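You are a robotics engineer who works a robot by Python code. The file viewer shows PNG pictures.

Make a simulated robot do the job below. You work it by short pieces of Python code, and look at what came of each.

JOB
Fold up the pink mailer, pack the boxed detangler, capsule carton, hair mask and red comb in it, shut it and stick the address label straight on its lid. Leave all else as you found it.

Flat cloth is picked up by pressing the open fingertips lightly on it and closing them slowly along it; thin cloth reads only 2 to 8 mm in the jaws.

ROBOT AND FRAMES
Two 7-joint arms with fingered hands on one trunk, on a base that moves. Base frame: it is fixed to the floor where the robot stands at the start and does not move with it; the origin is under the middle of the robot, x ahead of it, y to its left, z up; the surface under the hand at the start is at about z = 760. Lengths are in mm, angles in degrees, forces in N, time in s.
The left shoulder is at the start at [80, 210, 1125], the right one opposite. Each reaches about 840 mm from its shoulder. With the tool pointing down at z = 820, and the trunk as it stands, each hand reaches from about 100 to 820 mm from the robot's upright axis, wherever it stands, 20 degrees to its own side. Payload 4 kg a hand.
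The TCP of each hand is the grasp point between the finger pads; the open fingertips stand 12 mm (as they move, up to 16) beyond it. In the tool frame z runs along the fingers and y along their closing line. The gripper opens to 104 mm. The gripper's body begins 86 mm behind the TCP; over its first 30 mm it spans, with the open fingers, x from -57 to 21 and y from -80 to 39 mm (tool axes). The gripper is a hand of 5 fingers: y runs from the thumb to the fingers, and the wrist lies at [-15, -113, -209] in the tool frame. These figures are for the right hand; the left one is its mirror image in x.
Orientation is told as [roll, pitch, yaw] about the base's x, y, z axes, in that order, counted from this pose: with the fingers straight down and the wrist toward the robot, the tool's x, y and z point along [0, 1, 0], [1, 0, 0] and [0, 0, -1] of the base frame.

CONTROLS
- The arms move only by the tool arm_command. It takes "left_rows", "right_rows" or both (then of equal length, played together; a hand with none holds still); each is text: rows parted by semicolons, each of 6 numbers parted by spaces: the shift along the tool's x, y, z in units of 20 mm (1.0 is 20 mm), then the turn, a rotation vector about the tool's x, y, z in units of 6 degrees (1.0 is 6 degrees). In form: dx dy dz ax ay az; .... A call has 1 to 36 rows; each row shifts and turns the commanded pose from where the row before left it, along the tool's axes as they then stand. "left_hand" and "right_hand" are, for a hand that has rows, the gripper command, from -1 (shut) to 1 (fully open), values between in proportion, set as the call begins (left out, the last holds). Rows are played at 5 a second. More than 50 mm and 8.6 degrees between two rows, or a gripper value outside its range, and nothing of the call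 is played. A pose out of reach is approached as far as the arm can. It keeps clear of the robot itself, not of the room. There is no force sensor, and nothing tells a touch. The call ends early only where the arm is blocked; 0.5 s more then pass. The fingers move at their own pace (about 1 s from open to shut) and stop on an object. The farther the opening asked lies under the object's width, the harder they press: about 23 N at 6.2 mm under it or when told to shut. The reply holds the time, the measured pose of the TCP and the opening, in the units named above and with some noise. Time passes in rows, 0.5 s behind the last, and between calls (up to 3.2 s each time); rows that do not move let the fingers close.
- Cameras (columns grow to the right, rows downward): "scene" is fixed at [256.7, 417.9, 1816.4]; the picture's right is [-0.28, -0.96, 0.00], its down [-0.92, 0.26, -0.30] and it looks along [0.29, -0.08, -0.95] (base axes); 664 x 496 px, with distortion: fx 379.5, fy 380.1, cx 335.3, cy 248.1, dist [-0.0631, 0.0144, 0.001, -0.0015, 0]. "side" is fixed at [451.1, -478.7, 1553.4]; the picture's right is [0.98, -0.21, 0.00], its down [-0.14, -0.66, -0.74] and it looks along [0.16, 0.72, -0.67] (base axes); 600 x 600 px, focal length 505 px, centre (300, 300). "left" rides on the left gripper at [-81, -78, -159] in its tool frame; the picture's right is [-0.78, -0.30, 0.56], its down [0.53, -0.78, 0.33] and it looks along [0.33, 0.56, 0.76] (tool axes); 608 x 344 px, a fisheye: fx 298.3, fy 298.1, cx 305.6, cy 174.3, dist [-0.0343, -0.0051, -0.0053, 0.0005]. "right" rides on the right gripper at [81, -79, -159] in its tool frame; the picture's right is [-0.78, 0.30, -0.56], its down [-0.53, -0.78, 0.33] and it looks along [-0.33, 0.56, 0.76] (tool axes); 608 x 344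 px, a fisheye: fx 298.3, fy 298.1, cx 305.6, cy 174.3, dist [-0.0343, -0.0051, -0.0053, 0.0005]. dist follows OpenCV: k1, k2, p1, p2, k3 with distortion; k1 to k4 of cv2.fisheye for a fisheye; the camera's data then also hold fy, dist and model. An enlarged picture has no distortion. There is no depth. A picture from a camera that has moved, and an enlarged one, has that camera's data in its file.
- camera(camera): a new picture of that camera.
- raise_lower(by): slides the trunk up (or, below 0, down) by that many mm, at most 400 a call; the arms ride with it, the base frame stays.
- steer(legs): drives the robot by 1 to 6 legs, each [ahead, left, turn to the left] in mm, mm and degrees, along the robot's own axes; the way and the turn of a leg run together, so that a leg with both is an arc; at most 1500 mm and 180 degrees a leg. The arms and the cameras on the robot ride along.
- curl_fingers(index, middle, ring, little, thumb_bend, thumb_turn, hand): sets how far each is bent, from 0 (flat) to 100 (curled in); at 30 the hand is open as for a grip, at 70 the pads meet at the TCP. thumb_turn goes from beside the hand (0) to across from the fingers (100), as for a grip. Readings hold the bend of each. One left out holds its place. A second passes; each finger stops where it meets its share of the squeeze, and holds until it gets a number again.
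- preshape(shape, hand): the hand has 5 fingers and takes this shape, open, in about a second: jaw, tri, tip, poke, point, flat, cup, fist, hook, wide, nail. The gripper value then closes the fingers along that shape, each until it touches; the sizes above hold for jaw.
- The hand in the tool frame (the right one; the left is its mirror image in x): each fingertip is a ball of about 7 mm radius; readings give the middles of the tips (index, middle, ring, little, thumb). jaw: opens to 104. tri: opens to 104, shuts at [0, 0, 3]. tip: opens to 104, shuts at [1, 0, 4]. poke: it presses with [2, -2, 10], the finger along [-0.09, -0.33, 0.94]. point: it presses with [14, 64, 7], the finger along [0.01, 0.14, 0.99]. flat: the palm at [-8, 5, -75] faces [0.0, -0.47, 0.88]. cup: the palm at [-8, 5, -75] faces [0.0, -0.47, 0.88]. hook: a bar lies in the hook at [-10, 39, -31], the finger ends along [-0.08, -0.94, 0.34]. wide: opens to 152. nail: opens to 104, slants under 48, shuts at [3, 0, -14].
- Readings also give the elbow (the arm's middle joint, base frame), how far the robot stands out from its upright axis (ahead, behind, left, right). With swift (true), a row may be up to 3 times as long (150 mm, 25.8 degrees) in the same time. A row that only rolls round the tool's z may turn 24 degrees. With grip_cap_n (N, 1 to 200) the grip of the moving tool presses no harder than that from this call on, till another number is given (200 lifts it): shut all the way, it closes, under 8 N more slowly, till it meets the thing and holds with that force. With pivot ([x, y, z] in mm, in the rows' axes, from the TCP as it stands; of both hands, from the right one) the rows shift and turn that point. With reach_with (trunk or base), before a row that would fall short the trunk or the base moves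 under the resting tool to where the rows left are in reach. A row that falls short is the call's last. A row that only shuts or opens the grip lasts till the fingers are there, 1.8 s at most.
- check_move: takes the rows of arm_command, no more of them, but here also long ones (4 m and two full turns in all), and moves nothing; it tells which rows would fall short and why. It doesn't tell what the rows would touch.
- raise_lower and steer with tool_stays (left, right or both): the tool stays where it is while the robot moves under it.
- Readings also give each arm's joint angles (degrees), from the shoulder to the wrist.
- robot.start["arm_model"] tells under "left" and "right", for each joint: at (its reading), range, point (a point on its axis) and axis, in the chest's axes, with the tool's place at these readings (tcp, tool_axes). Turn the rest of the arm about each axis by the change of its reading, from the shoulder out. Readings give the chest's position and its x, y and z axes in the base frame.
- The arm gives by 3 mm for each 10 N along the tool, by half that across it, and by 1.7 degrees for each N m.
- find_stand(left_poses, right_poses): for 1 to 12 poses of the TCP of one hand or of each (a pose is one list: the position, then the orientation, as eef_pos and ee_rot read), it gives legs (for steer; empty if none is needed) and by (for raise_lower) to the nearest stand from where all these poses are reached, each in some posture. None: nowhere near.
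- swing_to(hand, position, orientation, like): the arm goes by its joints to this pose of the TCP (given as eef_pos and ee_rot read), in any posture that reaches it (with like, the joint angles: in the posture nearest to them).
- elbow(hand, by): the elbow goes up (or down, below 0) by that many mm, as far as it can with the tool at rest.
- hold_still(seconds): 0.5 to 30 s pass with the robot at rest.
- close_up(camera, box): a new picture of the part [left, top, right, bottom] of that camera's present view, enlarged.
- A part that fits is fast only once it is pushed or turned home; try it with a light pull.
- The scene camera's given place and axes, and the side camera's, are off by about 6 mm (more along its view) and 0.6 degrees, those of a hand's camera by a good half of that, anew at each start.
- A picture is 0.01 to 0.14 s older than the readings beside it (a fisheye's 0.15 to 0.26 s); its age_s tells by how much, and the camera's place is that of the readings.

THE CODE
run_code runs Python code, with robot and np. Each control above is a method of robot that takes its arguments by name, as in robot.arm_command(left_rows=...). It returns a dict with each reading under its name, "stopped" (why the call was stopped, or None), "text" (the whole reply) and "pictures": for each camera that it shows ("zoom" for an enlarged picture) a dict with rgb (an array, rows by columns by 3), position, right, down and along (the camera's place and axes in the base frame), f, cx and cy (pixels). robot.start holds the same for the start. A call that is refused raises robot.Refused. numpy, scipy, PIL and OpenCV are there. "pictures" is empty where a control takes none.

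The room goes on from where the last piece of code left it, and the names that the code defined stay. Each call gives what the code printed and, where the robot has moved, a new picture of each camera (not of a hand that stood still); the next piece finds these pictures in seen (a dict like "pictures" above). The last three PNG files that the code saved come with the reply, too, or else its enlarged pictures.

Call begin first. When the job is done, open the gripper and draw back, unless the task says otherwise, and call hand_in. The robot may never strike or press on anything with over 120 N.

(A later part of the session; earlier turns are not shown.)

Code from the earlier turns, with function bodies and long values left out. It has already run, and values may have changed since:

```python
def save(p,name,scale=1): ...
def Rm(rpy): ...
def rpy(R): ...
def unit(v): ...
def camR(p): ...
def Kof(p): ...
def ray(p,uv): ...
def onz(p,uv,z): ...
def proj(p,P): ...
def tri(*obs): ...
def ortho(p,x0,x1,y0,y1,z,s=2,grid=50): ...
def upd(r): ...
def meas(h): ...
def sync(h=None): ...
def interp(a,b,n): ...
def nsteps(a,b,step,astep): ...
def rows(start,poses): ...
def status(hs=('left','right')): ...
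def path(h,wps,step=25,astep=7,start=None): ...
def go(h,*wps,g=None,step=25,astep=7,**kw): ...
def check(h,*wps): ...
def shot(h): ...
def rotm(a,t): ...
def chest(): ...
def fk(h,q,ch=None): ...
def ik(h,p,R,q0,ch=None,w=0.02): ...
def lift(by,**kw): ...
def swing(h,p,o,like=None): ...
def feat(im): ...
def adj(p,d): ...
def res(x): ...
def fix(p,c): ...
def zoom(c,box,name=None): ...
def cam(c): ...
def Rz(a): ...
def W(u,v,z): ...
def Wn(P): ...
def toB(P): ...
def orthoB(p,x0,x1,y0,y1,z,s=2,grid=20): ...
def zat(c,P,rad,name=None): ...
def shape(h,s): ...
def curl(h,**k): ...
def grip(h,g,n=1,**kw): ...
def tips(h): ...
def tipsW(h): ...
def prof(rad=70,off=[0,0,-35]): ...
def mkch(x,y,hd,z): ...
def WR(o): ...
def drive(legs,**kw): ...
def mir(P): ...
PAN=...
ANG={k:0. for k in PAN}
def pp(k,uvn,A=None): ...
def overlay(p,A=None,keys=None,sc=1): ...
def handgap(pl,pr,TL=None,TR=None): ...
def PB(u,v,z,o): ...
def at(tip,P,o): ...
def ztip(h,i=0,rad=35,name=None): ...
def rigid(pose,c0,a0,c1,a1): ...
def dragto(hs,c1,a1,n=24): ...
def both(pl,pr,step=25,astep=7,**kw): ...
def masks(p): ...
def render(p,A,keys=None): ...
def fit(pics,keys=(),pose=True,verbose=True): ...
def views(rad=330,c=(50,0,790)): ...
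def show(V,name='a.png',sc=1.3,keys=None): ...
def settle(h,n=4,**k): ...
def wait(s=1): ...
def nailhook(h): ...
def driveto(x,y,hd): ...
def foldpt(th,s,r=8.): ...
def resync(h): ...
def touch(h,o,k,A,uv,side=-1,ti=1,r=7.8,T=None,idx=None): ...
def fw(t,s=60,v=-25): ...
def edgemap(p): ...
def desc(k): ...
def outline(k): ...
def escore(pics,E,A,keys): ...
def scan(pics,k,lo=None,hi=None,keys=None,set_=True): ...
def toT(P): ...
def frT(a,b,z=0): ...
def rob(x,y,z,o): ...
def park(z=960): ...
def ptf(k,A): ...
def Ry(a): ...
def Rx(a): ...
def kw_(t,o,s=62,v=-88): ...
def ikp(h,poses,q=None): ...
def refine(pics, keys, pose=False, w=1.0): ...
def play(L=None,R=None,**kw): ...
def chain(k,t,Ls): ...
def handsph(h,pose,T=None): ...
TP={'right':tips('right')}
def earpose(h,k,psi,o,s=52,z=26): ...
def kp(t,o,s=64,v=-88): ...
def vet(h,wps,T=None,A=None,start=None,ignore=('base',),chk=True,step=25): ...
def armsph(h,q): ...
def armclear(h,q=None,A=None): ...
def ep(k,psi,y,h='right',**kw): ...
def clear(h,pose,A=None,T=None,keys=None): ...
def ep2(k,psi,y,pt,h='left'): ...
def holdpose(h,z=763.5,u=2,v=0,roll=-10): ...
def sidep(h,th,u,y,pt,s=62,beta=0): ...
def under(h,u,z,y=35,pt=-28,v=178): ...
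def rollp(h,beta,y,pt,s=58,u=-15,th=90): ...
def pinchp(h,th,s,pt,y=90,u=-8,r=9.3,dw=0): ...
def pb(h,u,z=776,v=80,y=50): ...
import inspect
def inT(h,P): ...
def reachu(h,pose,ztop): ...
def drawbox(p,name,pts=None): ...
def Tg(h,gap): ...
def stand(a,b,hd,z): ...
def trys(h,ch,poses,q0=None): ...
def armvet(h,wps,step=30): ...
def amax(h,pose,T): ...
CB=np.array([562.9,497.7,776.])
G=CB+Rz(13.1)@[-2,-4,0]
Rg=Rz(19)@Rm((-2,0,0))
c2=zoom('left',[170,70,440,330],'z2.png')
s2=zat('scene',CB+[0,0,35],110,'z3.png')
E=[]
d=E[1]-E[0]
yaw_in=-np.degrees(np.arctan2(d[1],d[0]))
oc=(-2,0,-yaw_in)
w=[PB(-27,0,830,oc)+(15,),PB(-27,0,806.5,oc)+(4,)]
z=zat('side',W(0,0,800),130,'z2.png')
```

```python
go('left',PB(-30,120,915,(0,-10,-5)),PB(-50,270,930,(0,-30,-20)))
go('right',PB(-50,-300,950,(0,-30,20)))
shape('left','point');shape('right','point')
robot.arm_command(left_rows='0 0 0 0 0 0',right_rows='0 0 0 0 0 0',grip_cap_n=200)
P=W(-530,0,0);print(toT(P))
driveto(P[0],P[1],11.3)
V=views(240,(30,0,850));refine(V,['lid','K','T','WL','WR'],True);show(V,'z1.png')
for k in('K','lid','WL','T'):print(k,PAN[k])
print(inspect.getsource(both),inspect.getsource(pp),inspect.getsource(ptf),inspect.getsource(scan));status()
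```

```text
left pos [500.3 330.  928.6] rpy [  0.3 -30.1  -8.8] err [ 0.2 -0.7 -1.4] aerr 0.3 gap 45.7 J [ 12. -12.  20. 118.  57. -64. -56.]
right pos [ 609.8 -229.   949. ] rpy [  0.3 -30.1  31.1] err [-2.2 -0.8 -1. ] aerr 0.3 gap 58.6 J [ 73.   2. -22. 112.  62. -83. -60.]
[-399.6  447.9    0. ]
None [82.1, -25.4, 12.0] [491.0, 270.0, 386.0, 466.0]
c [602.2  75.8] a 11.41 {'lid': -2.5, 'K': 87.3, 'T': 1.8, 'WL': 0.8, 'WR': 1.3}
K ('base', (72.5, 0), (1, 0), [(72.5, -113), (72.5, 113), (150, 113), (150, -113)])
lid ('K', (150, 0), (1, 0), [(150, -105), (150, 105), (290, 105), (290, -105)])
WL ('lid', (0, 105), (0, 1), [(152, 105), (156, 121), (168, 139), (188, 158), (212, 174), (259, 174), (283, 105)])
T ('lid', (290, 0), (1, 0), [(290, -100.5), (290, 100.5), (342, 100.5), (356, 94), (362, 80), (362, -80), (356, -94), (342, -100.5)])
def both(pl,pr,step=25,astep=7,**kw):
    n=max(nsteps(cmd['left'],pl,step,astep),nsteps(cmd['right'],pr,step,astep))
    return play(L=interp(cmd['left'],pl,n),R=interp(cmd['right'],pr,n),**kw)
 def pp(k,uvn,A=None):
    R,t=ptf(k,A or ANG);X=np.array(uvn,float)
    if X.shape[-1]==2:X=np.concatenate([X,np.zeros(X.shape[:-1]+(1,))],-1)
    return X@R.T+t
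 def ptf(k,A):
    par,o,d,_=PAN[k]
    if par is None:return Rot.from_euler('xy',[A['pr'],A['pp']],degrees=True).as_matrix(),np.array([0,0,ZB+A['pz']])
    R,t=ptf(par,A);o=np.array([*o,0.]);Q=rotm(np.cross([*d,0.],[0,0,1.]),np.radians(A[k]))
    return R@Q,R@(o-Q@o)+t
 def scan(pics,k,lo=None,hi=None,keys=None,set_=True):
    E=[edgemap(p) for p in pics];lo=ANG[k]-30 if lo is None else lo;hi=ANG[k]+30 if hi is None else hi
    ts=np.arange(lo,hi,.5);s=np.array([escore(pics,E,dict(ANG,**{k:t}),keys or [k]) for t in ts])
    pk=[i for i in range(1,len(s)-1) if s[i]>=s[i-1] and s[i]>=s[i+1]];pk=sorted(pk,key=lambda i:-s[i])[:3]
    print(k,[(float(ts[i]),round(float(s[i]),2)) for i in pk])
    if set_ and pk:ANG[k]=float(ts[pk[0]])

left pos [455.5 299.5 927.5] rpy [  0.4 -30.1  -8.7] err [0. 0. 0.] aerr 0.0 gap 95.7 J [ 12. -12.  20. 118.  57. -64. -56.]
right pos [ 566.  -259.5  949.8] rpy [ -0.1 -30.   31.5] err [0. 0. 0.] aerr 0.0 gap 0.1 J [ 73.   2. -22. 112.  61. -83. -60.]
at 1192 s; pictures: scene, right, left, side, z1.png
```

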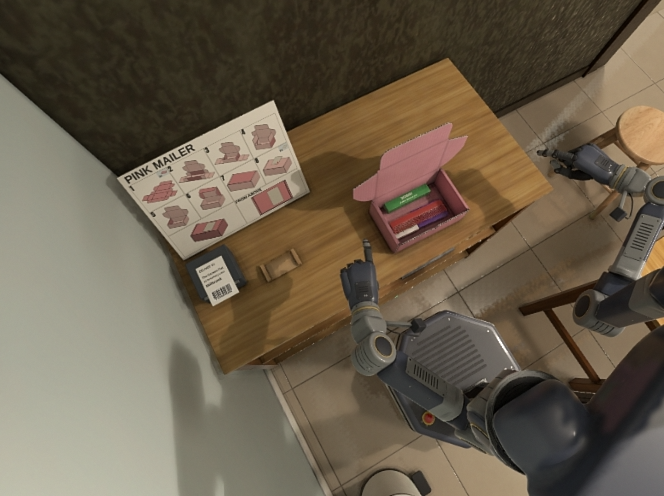

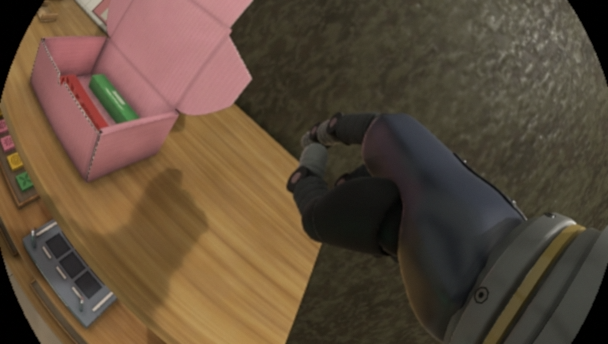

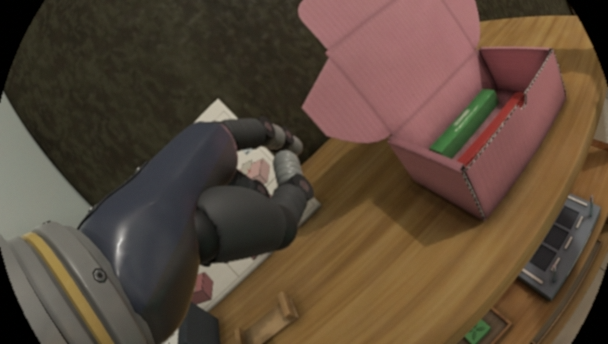

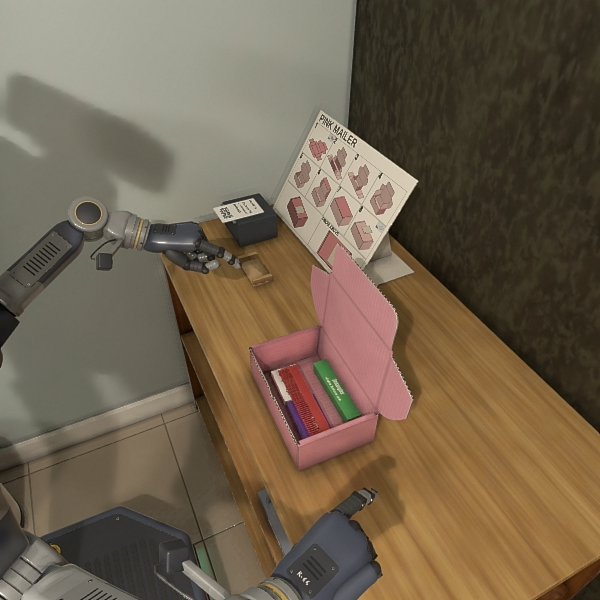

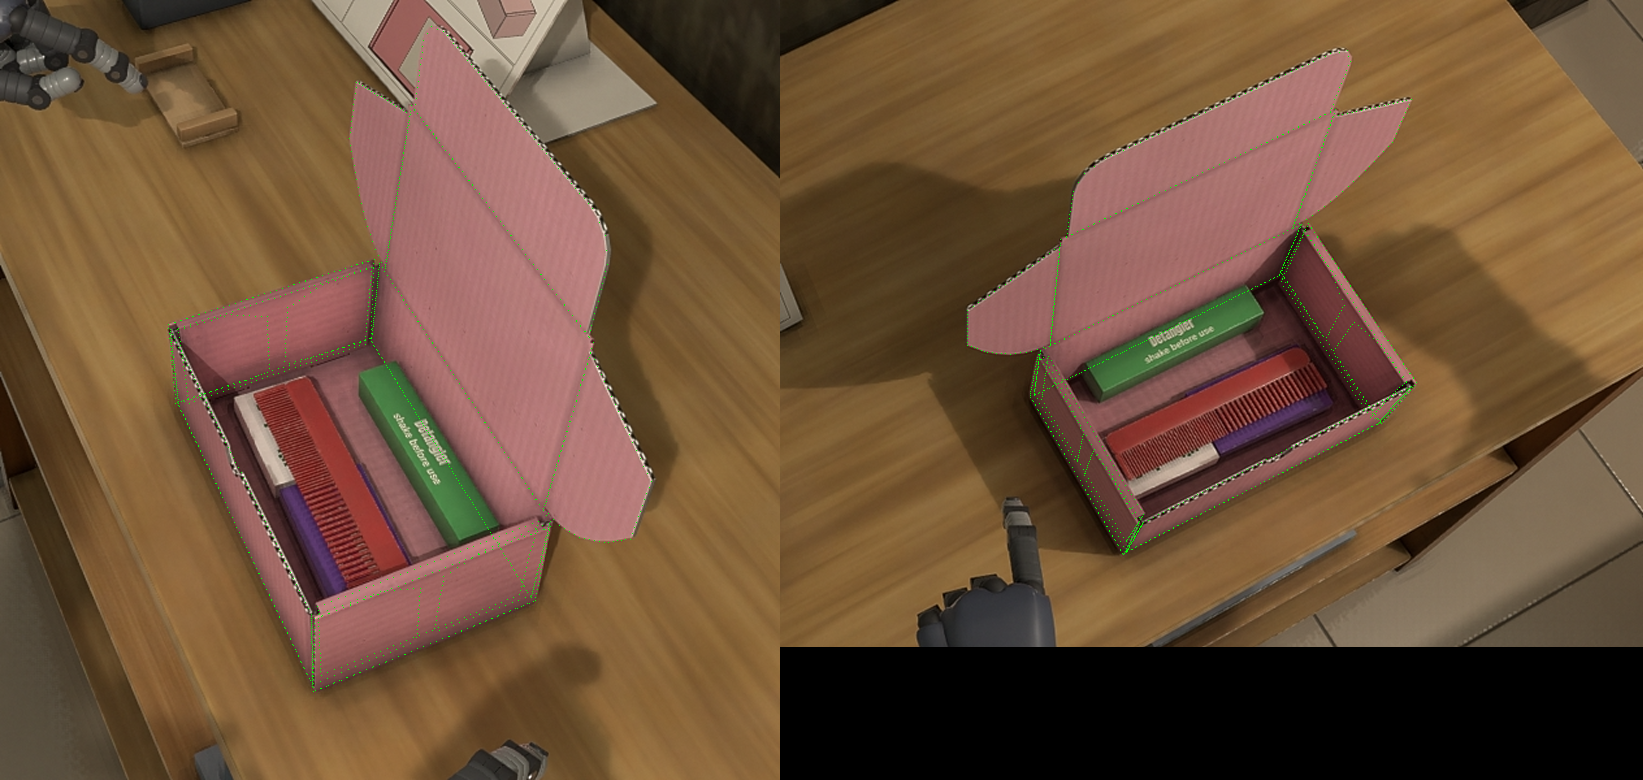

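```python
print(tips('left'),tips('right'))
def flap_pose(h,phi,ramp=28,pit=-55,ext=13,back=0,s=228,A0=None,r=8):
    sg=1 if h=='left' else -1;k='WL' if h=='left' else 'WR'
    A=dict(A0 or ANG,**{k:phi});E=pp(k,(s,sg*174),A)
    o=(0,pit,-sg*ramp);Rb=Rm(o);fd=Rb@[0,.2,.98]
    n=np.array([np.sin(np.radians(ramp)),sg*np.cos(np.radians(ramp)),0])
    X=E+fd*ext/np.hypot(fd[0],fd[1])+n*r
    R,t=ptf(k,A);N=-R[:,2];dist=(X-E)@N
    if dist<7.8:X=X+N*(7.8-dist)
    return at(TP[h][0],X+n*back,o)
for h in('left','right'):
    w=[flap_pose(h,0,back=40),flap_pose(h,0,back=6)]
    vet(h,w);ikp(h,[flap_pose(h,f) for f in(0,45,90,115)])
    k='WL' if h=='left' else 'WR'
    for f in(0,30,60,90,115):
        P=flap_pose(h,f);print(f,toB(P[0]+P[1]@TP[h][0]).round(1),clear(h,P,dict(ANG,**{k:f})))
print([handgap(flap_pose('left',f),flap_pose('right',f)) for f in(0,90,115)])
```

```text
[[-14.3  62.2  -0.4]
 [  8.1  -6.9 -56.9]
 [ 25.5  -8.8 -62.5]
 [ 36.6  -9.7 -66.8]
 [-16.7  30.5 -26.7]] [[ 14.   61.4   0.3]
 [-10.2  -6.7 -57.6]
 [-25.   -8.8 -63.2]
 [-36.9 -10.  -67.9]
 [ 17.7  31.  -27.3]]
left 11 rows {'table': (84.1, 8, None), 'WL': (5.5, 10, 31)} hands 474
every row is in reach
   [   1.   14.   26.   63.   96.  -55. -109.] 0.0
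   [  -3.    3.   24.   75.  102.  -51. -108.] 0.0
   [  -7.   -3.   18.   81.  109.  -42. -111.] 0.0
   [  -9.   -4.   15.   81.  112.  -37. -114.] 0.0
0 [ 98.3 175.  910.3] {'table': 84.1, 'WL': (-0.9, 31)}
30 [ 64.  165.7 913.4] {'table': 87.2, 'WL': (-0.9, 31)}
60 [ 38.8 140.5 915.6] {'table': 89.5, 'WL': (-0.9, 31)}
90 [ 29.6 112.8 916.5] {'table': 90.3, 'WL': (-0.0, 33)}
115 [ 30.4  89.1 916.4] {'table': 90.3, 'WL': (0.1, 33)}
right 12 rows {'table': (84.1, 9, None), 'WR': (6.0, 11, 31)} hands 415
every row is in reach
   [  36.   13.  -20.   64.  111.  -47. -111.] 0.0
   [  38.    2.  -19.   75.  104.  -49. -108.] 0.0
   [  36.   -4.  -21.   81.  104.  -44. -110.] 0.0
   [  34.   -5.  -24.   82.  107.  -40. -112.] 0.0
0 [  98.3 -175.   910.3] {'table': 84.1, 'WR': (-0.6, 31)}
30 [  64.  -165.7  913.4] {'table': 87.2, 'WR': (-0.6, 31)}
60 [  38.8 -140.5  915.6] {'table': 89.5, 'WR': (-0.6, 31)}
90 [  29.6 -112.8  916.5] {'table': 90.3, 'WR': (0.2, 33)}
115 [ 30.4 -89.1 916.4] {'table': 90.3, 'WR': (0.2, 33)}
[np.float64(336.0728451652316), np.float64(211.7528688447379), np.float64(164.32578824062085)]
at 1192 s; pictures: scene, side
```

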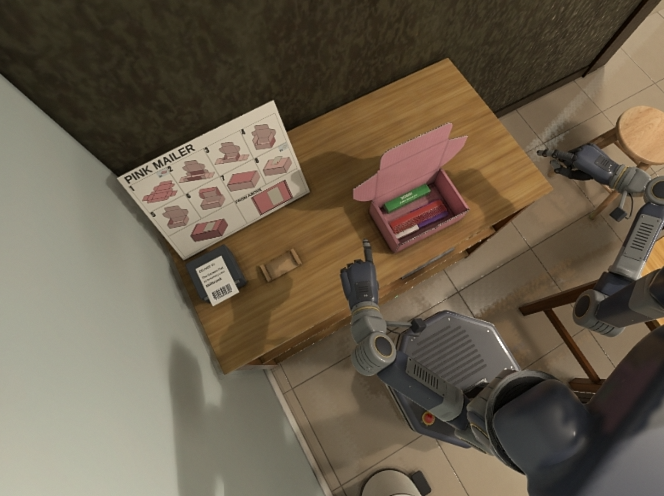

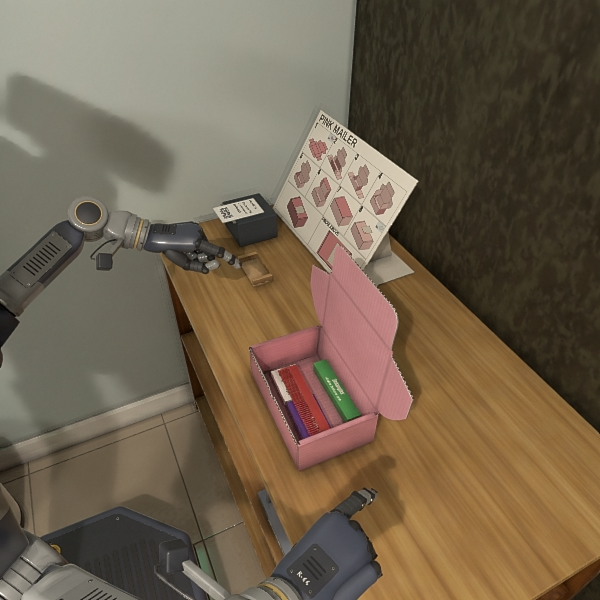

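```python
A0=dict(ANG)
both(flap_pose('left',0,back=40),flap_pose('right',0,back=40))
both(flap_pose('left',0,back=5),flap_pose('right',0,back=5),step=10)
zl=zat('left',W(85,174,915),70,'z1.png');zr=zat('right',W(85,-174,915),70,'z2.png')
V=views(240,(30,0,850));show(V,'z3.png')
print(toB(tipsW('left')[0]),toB(tipsW('right')[0]))
```

```text
left pos [646.3 328.7 855.6] rpy [ -0.6 -54.8 -15.9] err [ 1.1 -0.1 -3.2] aerr 0.4 gap 95.7 J [  11.   20.   20.   56.   96.  -58. -110.]
right pos [ 738.4 -140.2  859.6] rpy [ -0.2 -55.1  39.7] err [-1.6  0.5  0.8] aerr 0.2 gap 0.1 J [  42.   20.  -27.   57.  116.  -49. -112.]
left pos [634.6 292.4 857.2] rpy [ -0.7 -54.8 -16. ] err [-0.6 -2.8 -1.6] aerr 0.4 gap 95.7 J [   5.   14.   19.   63.   98.  -53. -108.]
right pos [ 716.7 -113.4  859.5] rpy [ -0.1 -55.   39.6] err [-1.1  0.3  0.7] aerr 0.1 gap 0.1 J [  42.   14.  -28.   64.  113.  -47. -111.]
[ 99.5 176.9 908.4] [  99.5 -179.   909.6]
at 1196 s; pictures: scene, right, left, side, z1.png, z2.png, z3.png
```

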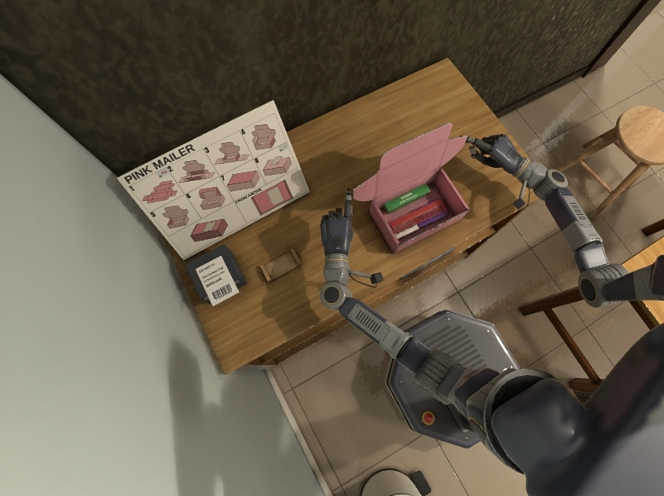

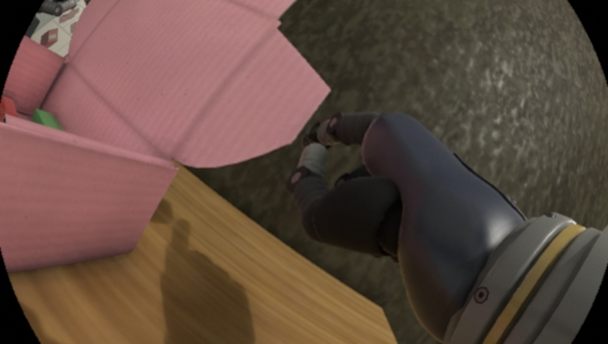

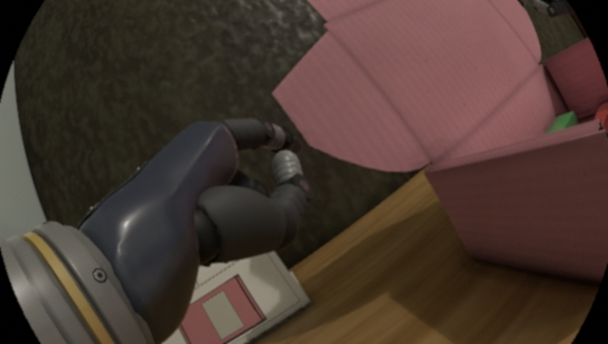

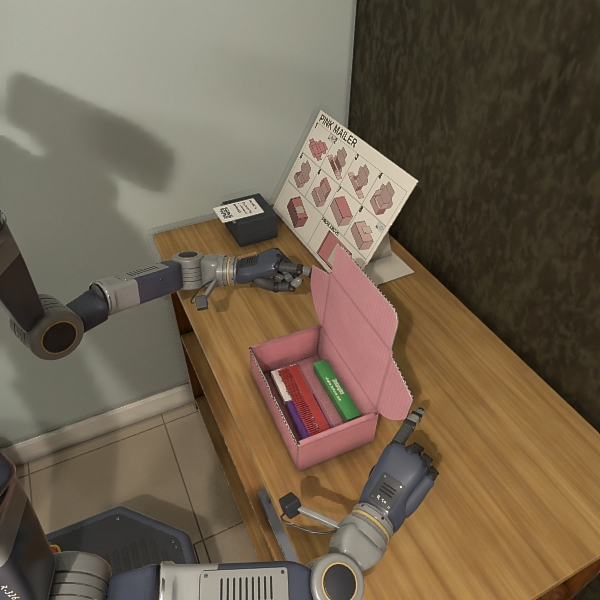

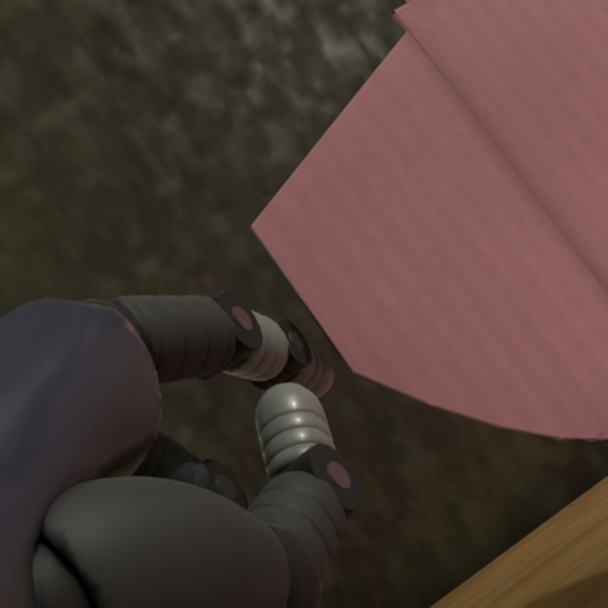

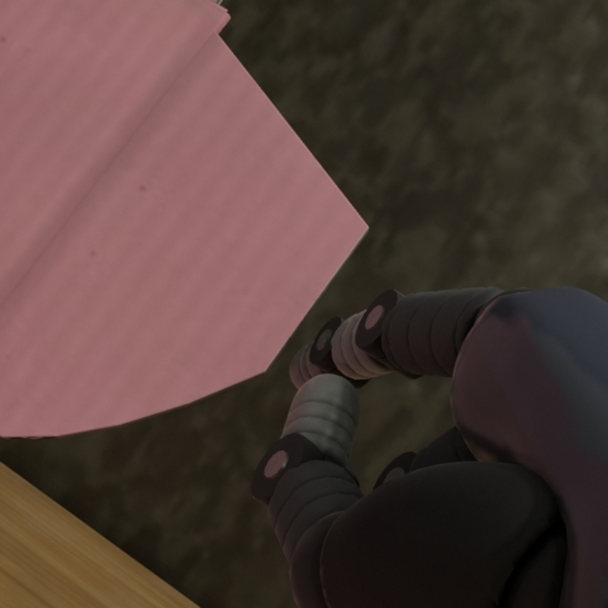

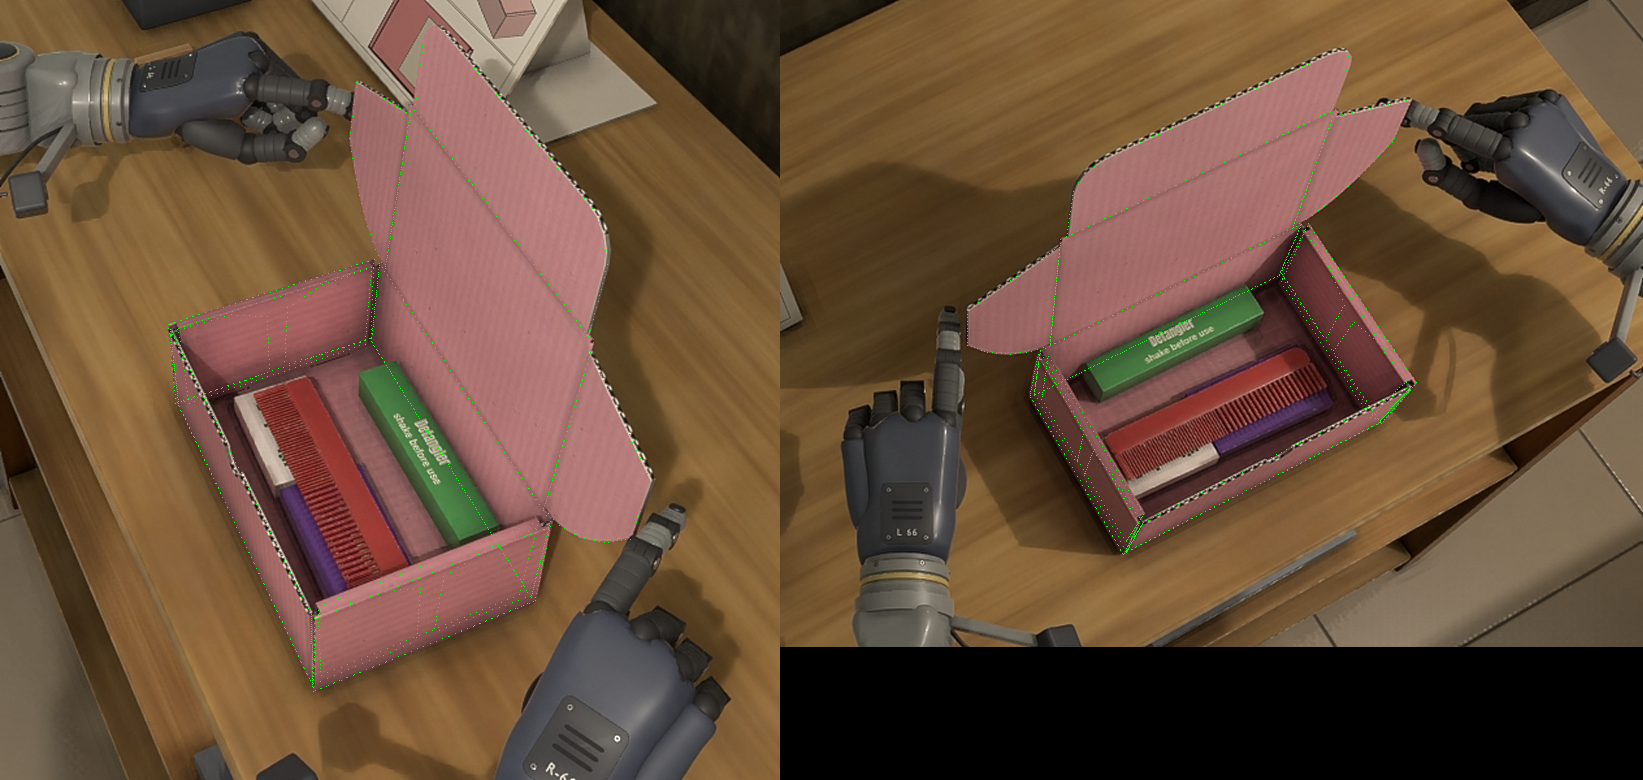

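```python
def flaps(fs,**k):
    return play(L=[flap_pose('left',f,A0=A0,**k) for f in fs],R=[flap_pose('right',f,A0=A0,**k) for f in fs])
both(flap_pose('left',0,back=4,s=235),flap_pose('right',0,back=4,s=235),step=10)
flaps([0,3,7,12,17,22,28,34,40],s=235)
ANG['WL']=40;ANG['WR']=40
V=views(240,(30,0,850));refine(V,['lid','WL','WR'],True);show(V,'z3.png')
```

```text
left pos [637.1 291.3 864.3] rpy [ -0.6 -54.8 -16.1] err [ 1.5 -3.1 -1.5] aerr 0.4 gap 95.7 J [   5.   14.   19.   65.   98.  -53. -107.]
right pos [ 717.6 -112.2  867. ] rpy [ -0.1 -55.   39.6] err [-0.1  0.6  1.2] aerr 0.1 gap 0.1 J [  45.   14.  -31.   65.  113.  -46. -110.]
left pos [594.1 265.7 869.5] rpy [ -1.1 -55.2 -15.6] err [-0.2 -0.3 -0.3] aerr 0.7 gap 0.0 J [   3.    4.   18.   76.  101.  -50. -106.]
right pos [ 669.7 -105.9  872. ] rpy [  0.8 -55.3  38.5] err [ 1.  -3.3  2.2] aerr 0.6 gap 0.1 J [  49.    4.  -30.   76.  105.  -48. -106.]
c [590.9  75.7] a 10.85 {'lid': -7.9, 'WL': 37.8, 'WR': 32.8}
at 1199 s; pictures: scene, right, left, side, z3.png
```

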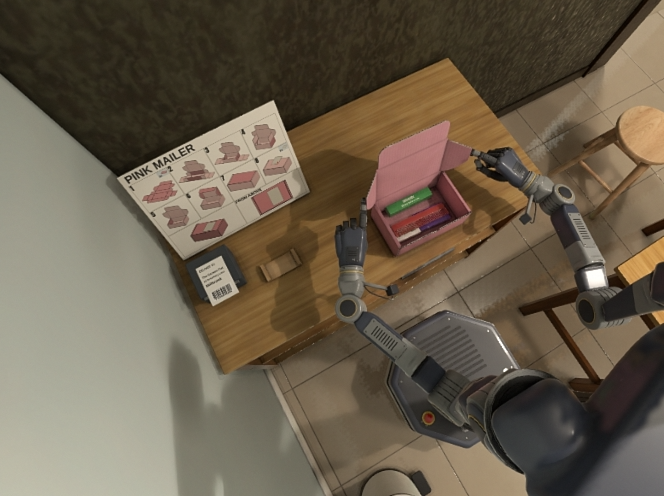

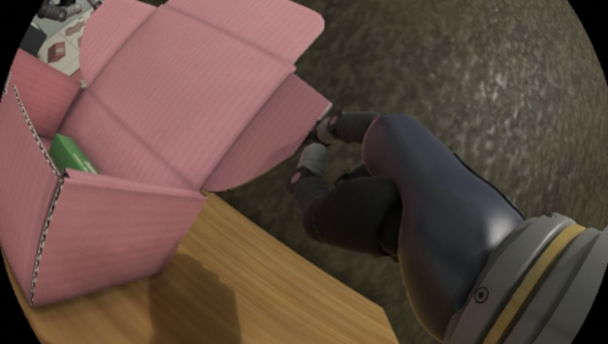

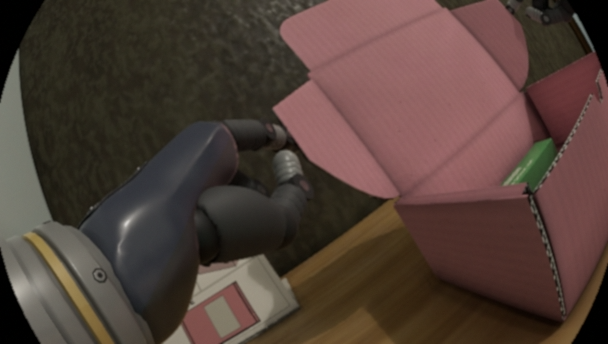

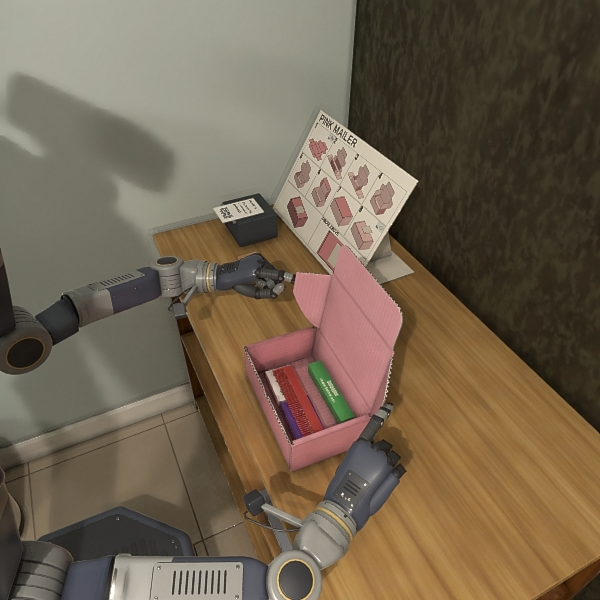

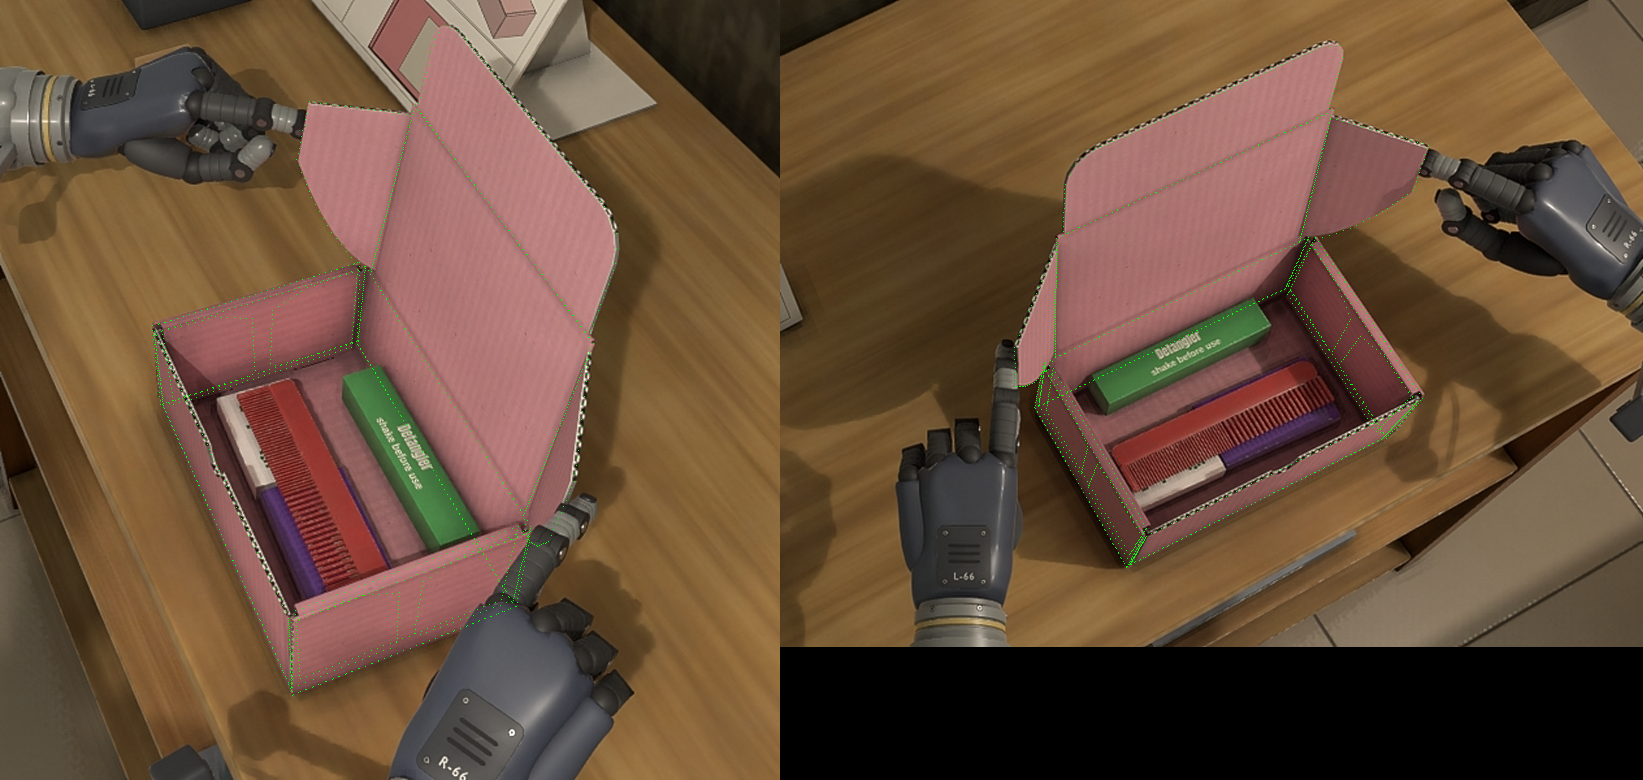

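```python
A0=dict(ANG,lid=-6)
flaps([42,48,54,60,66,73,80],s=235)
ANG['WL']=80;ANG['WR']=80
V=views(240,(30,0,850));refine(V,['lid','WL','WR'],True);show(V,'z3.png')
```

```text
left pos [575.9 225.1 873.2] rpy [ -0.4 -55.2 -16.7] err [ 0.9 -1.4 -2.1] aerr 0.3 gap 96.2 J [  -1.   -3.   14.   83.  105.  -44. -108.]
right pos [631.9 -68.7 876.9] rpy [  0.3 -54.7  38.4] err [-0.   1.7  1.6] aerr 0.4 gap 96.1 J [  48.   -6.  -30.   85.  100.  -46. -106.]
c [592.4  74.2] a 11.10 {'lid': -6.0, 'WL': 77.8, 'WR': 84.4}
at 1201 s; pictures: scene, right, left, side, z3.png
```

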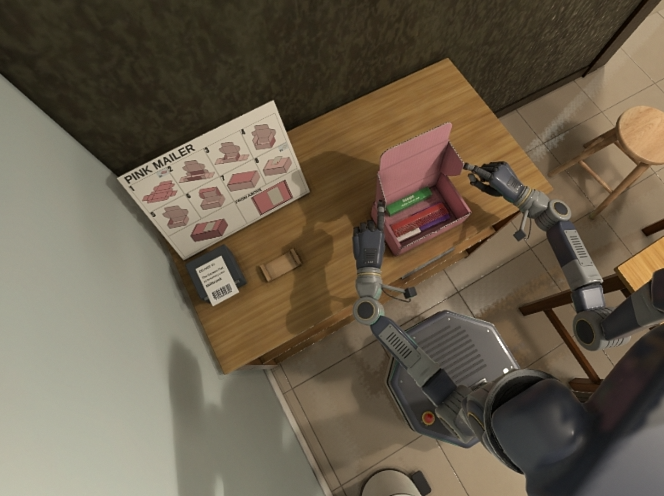

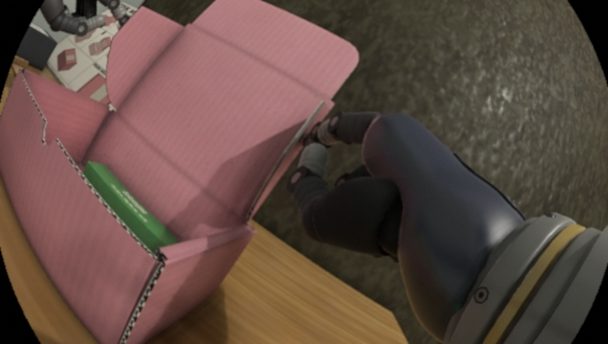

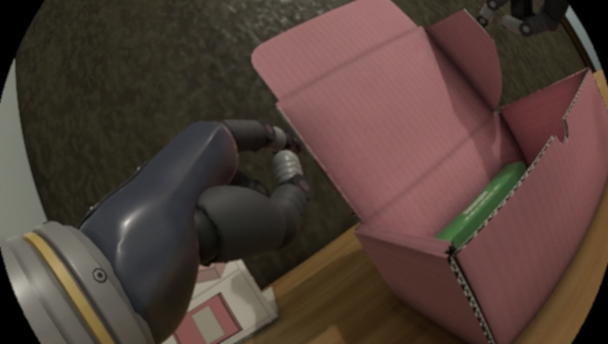

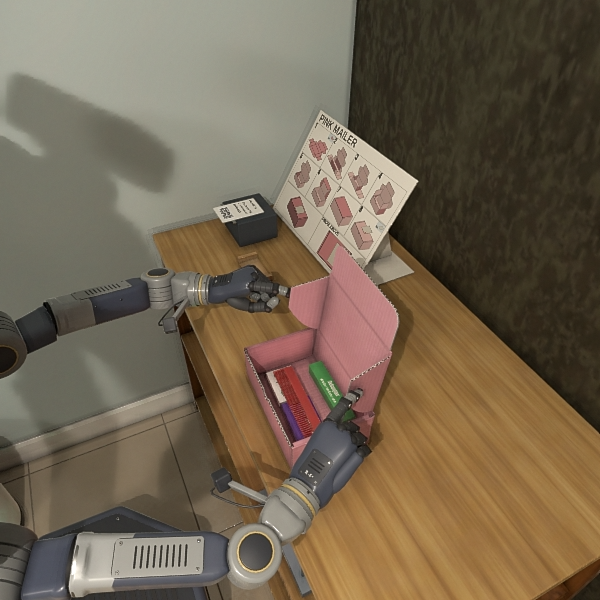

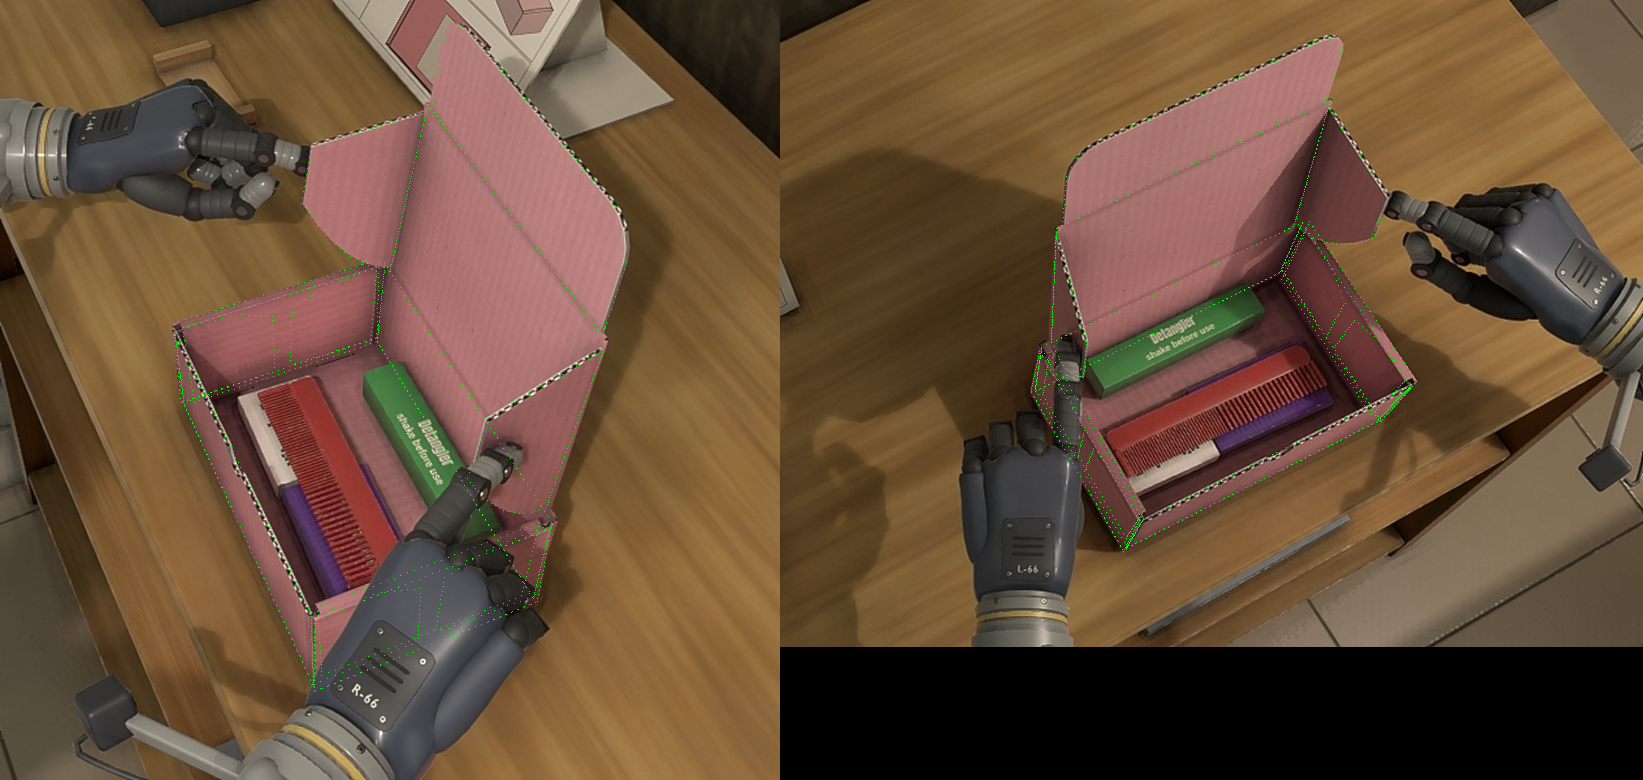

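```python
A0=dict(ANG,lid=-5)
fl=np.linspace(86,115,6);fr=np.linspace(84,109,6)
play(L=[flap_pose('left',f,A0=A0,s=235) for f in fl],R=[flap_pose('right',f,A0=A0,s=235) for f in fr])
ANG['WL']=113;ANG['WR']=113
V=views(240,(30,0,850));refine(V,['lid','WL','WR'],True);show(V,'z3.png')
```

```text
left pos [581.3 188.7 874.5] rpy [ -0.3 -55.1 -16.7] err [ 1.8 -3.5  0. ] aerr 0.2 gap 0.0 J [  -4.   -5.    9.   84.  110.  -37. -111.]
right pos [626.  -46.4 876. ] rpy [  0.1 -55.3  38.9] err [ 0.6 -0.6  1.4] aerr 0.3 gap 0.0 J [  47.   -7.  -32.   85.  102.  -43. -109.]
c [592.5  73.8] a 11.59 {'lid': -5.2, 'WL': 120.2, 'WR': 113.0}
at 1203 s; pictures: scene, right, left, side, z3.png
```

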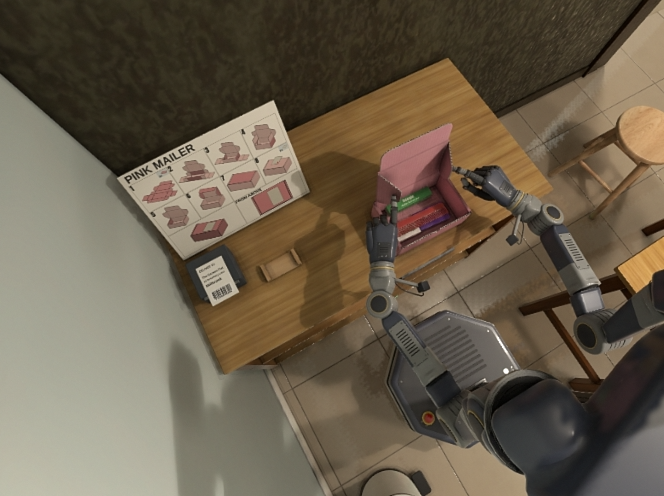

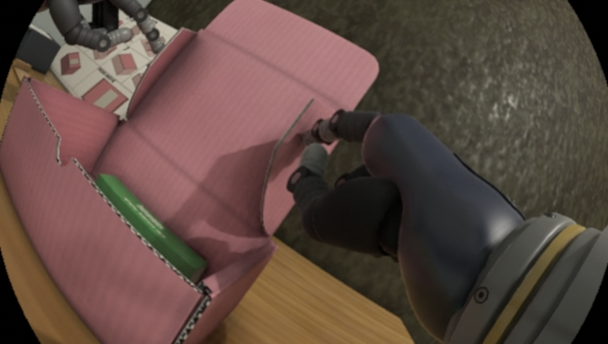

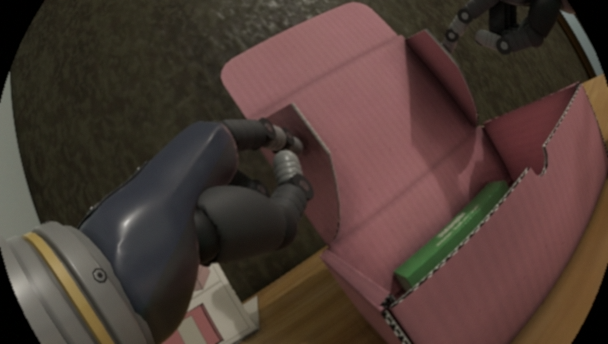

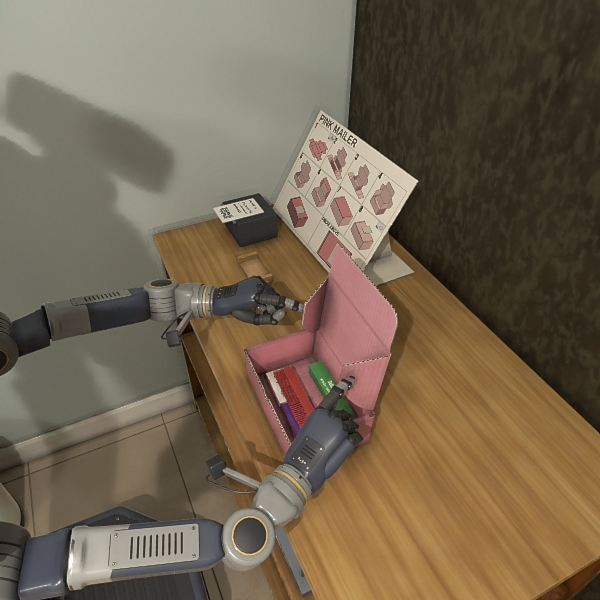

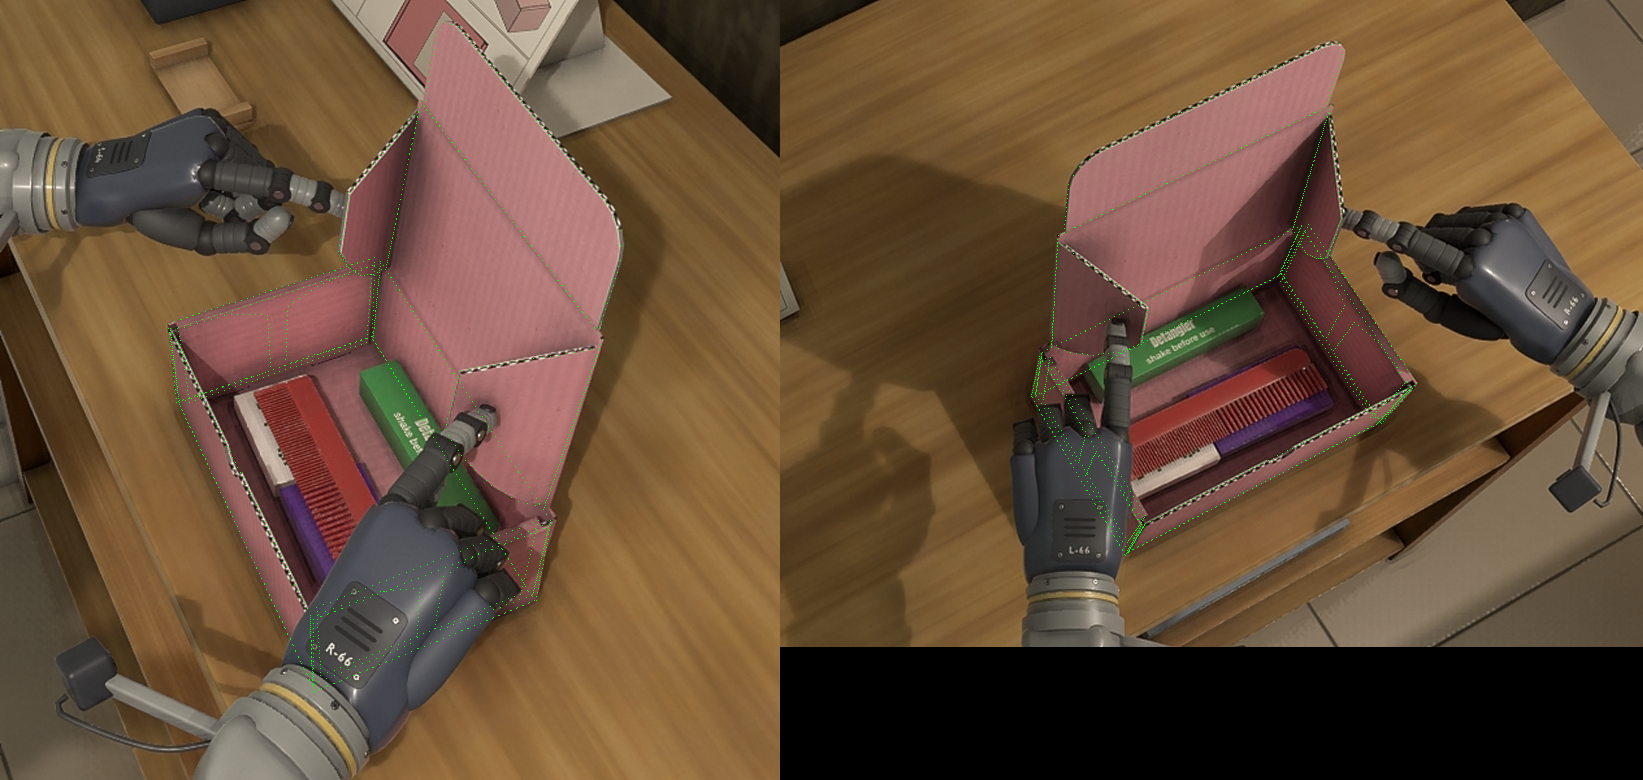

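```python
play(L=[flap_pose('left',110,A0=A0,s=235)],R=[flap_pose('right',110,A0=A0,s=235)])
wait(22)
V=views(240,(30,0,850));ANG['WL']=114;refine(V,['lid','WL','WR'],True)
flaps([103,96,89,82,75],s=235)
both(flap_pose('left',72,A0=A0,s=235,back=12),flap_pose('right',72,A0=A0,s=235,back=12))
wait(1)
ANG['WL']=90;ANG['WR']=90
V=views(240,(30,0,850));refine(V,['lid','WL','WR'],True);show(V,'z3.png')
```

```text
left pos [577.9 193.2 874.9] rpy [ -0.5 -54.7 -16.3] err [ 1.  -3.1  0.3] aerr 0.5 gap 0.0 J [  -4.   -5.   10.   85.  108.  -36. -110.]
right pos [627.4 -44.5 874.9] rpy [  0.3 -55.1  39.2] err [1.  0.4 0.3] aerr 0.2 gap 95.9 J [  47.   -7.  -32.   85.  102.  -43. -108.]
c [598.7  75.8] a 11.02 {'lid': -6.6, 'WL': 112.8, 'WR': 111.0}
left pos [582.9 229.8 873.7] rpy [ -0.6 -54.7 -16.6] err [ 1.7 -1.1 -0.4] aerr 0.5 gap 0.0 J [  -0.   -2.   14.   82.  104.  -44. -106.]
right pos [642.2 -73.6 874.4] rpy [  0.3 -55.1  38.8] err [1.5 1.1 0.3] aerr 0.2 gap 95.9 J [  48.   -4.  -30.   83.  102.  -46. -107.]
left pos [584.9 243.6 875.6] rpy [ -0.5 -54.7 -16.7] err [-0.2 -1.6  1.6] aerr 0.4 gap 0.0 J [   1.    0.   16.   80.  102.  -47. -105.]
right pos [650.8 -84.8 873.3] rpy [  0.2 -55.1  38.8] err [ 1.2  1.7 -0.7] aerr 0.2 gap 95.9 J [  48.   -1.  -30.   81.  102.  -47. -106.]
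c [598.3  76.1] a 11.02 {'lid': -6.2, 'WL': 88.5, 'WR': 87.1}
at 1229 s; pictures: scene, right, left, side, z3.png
```

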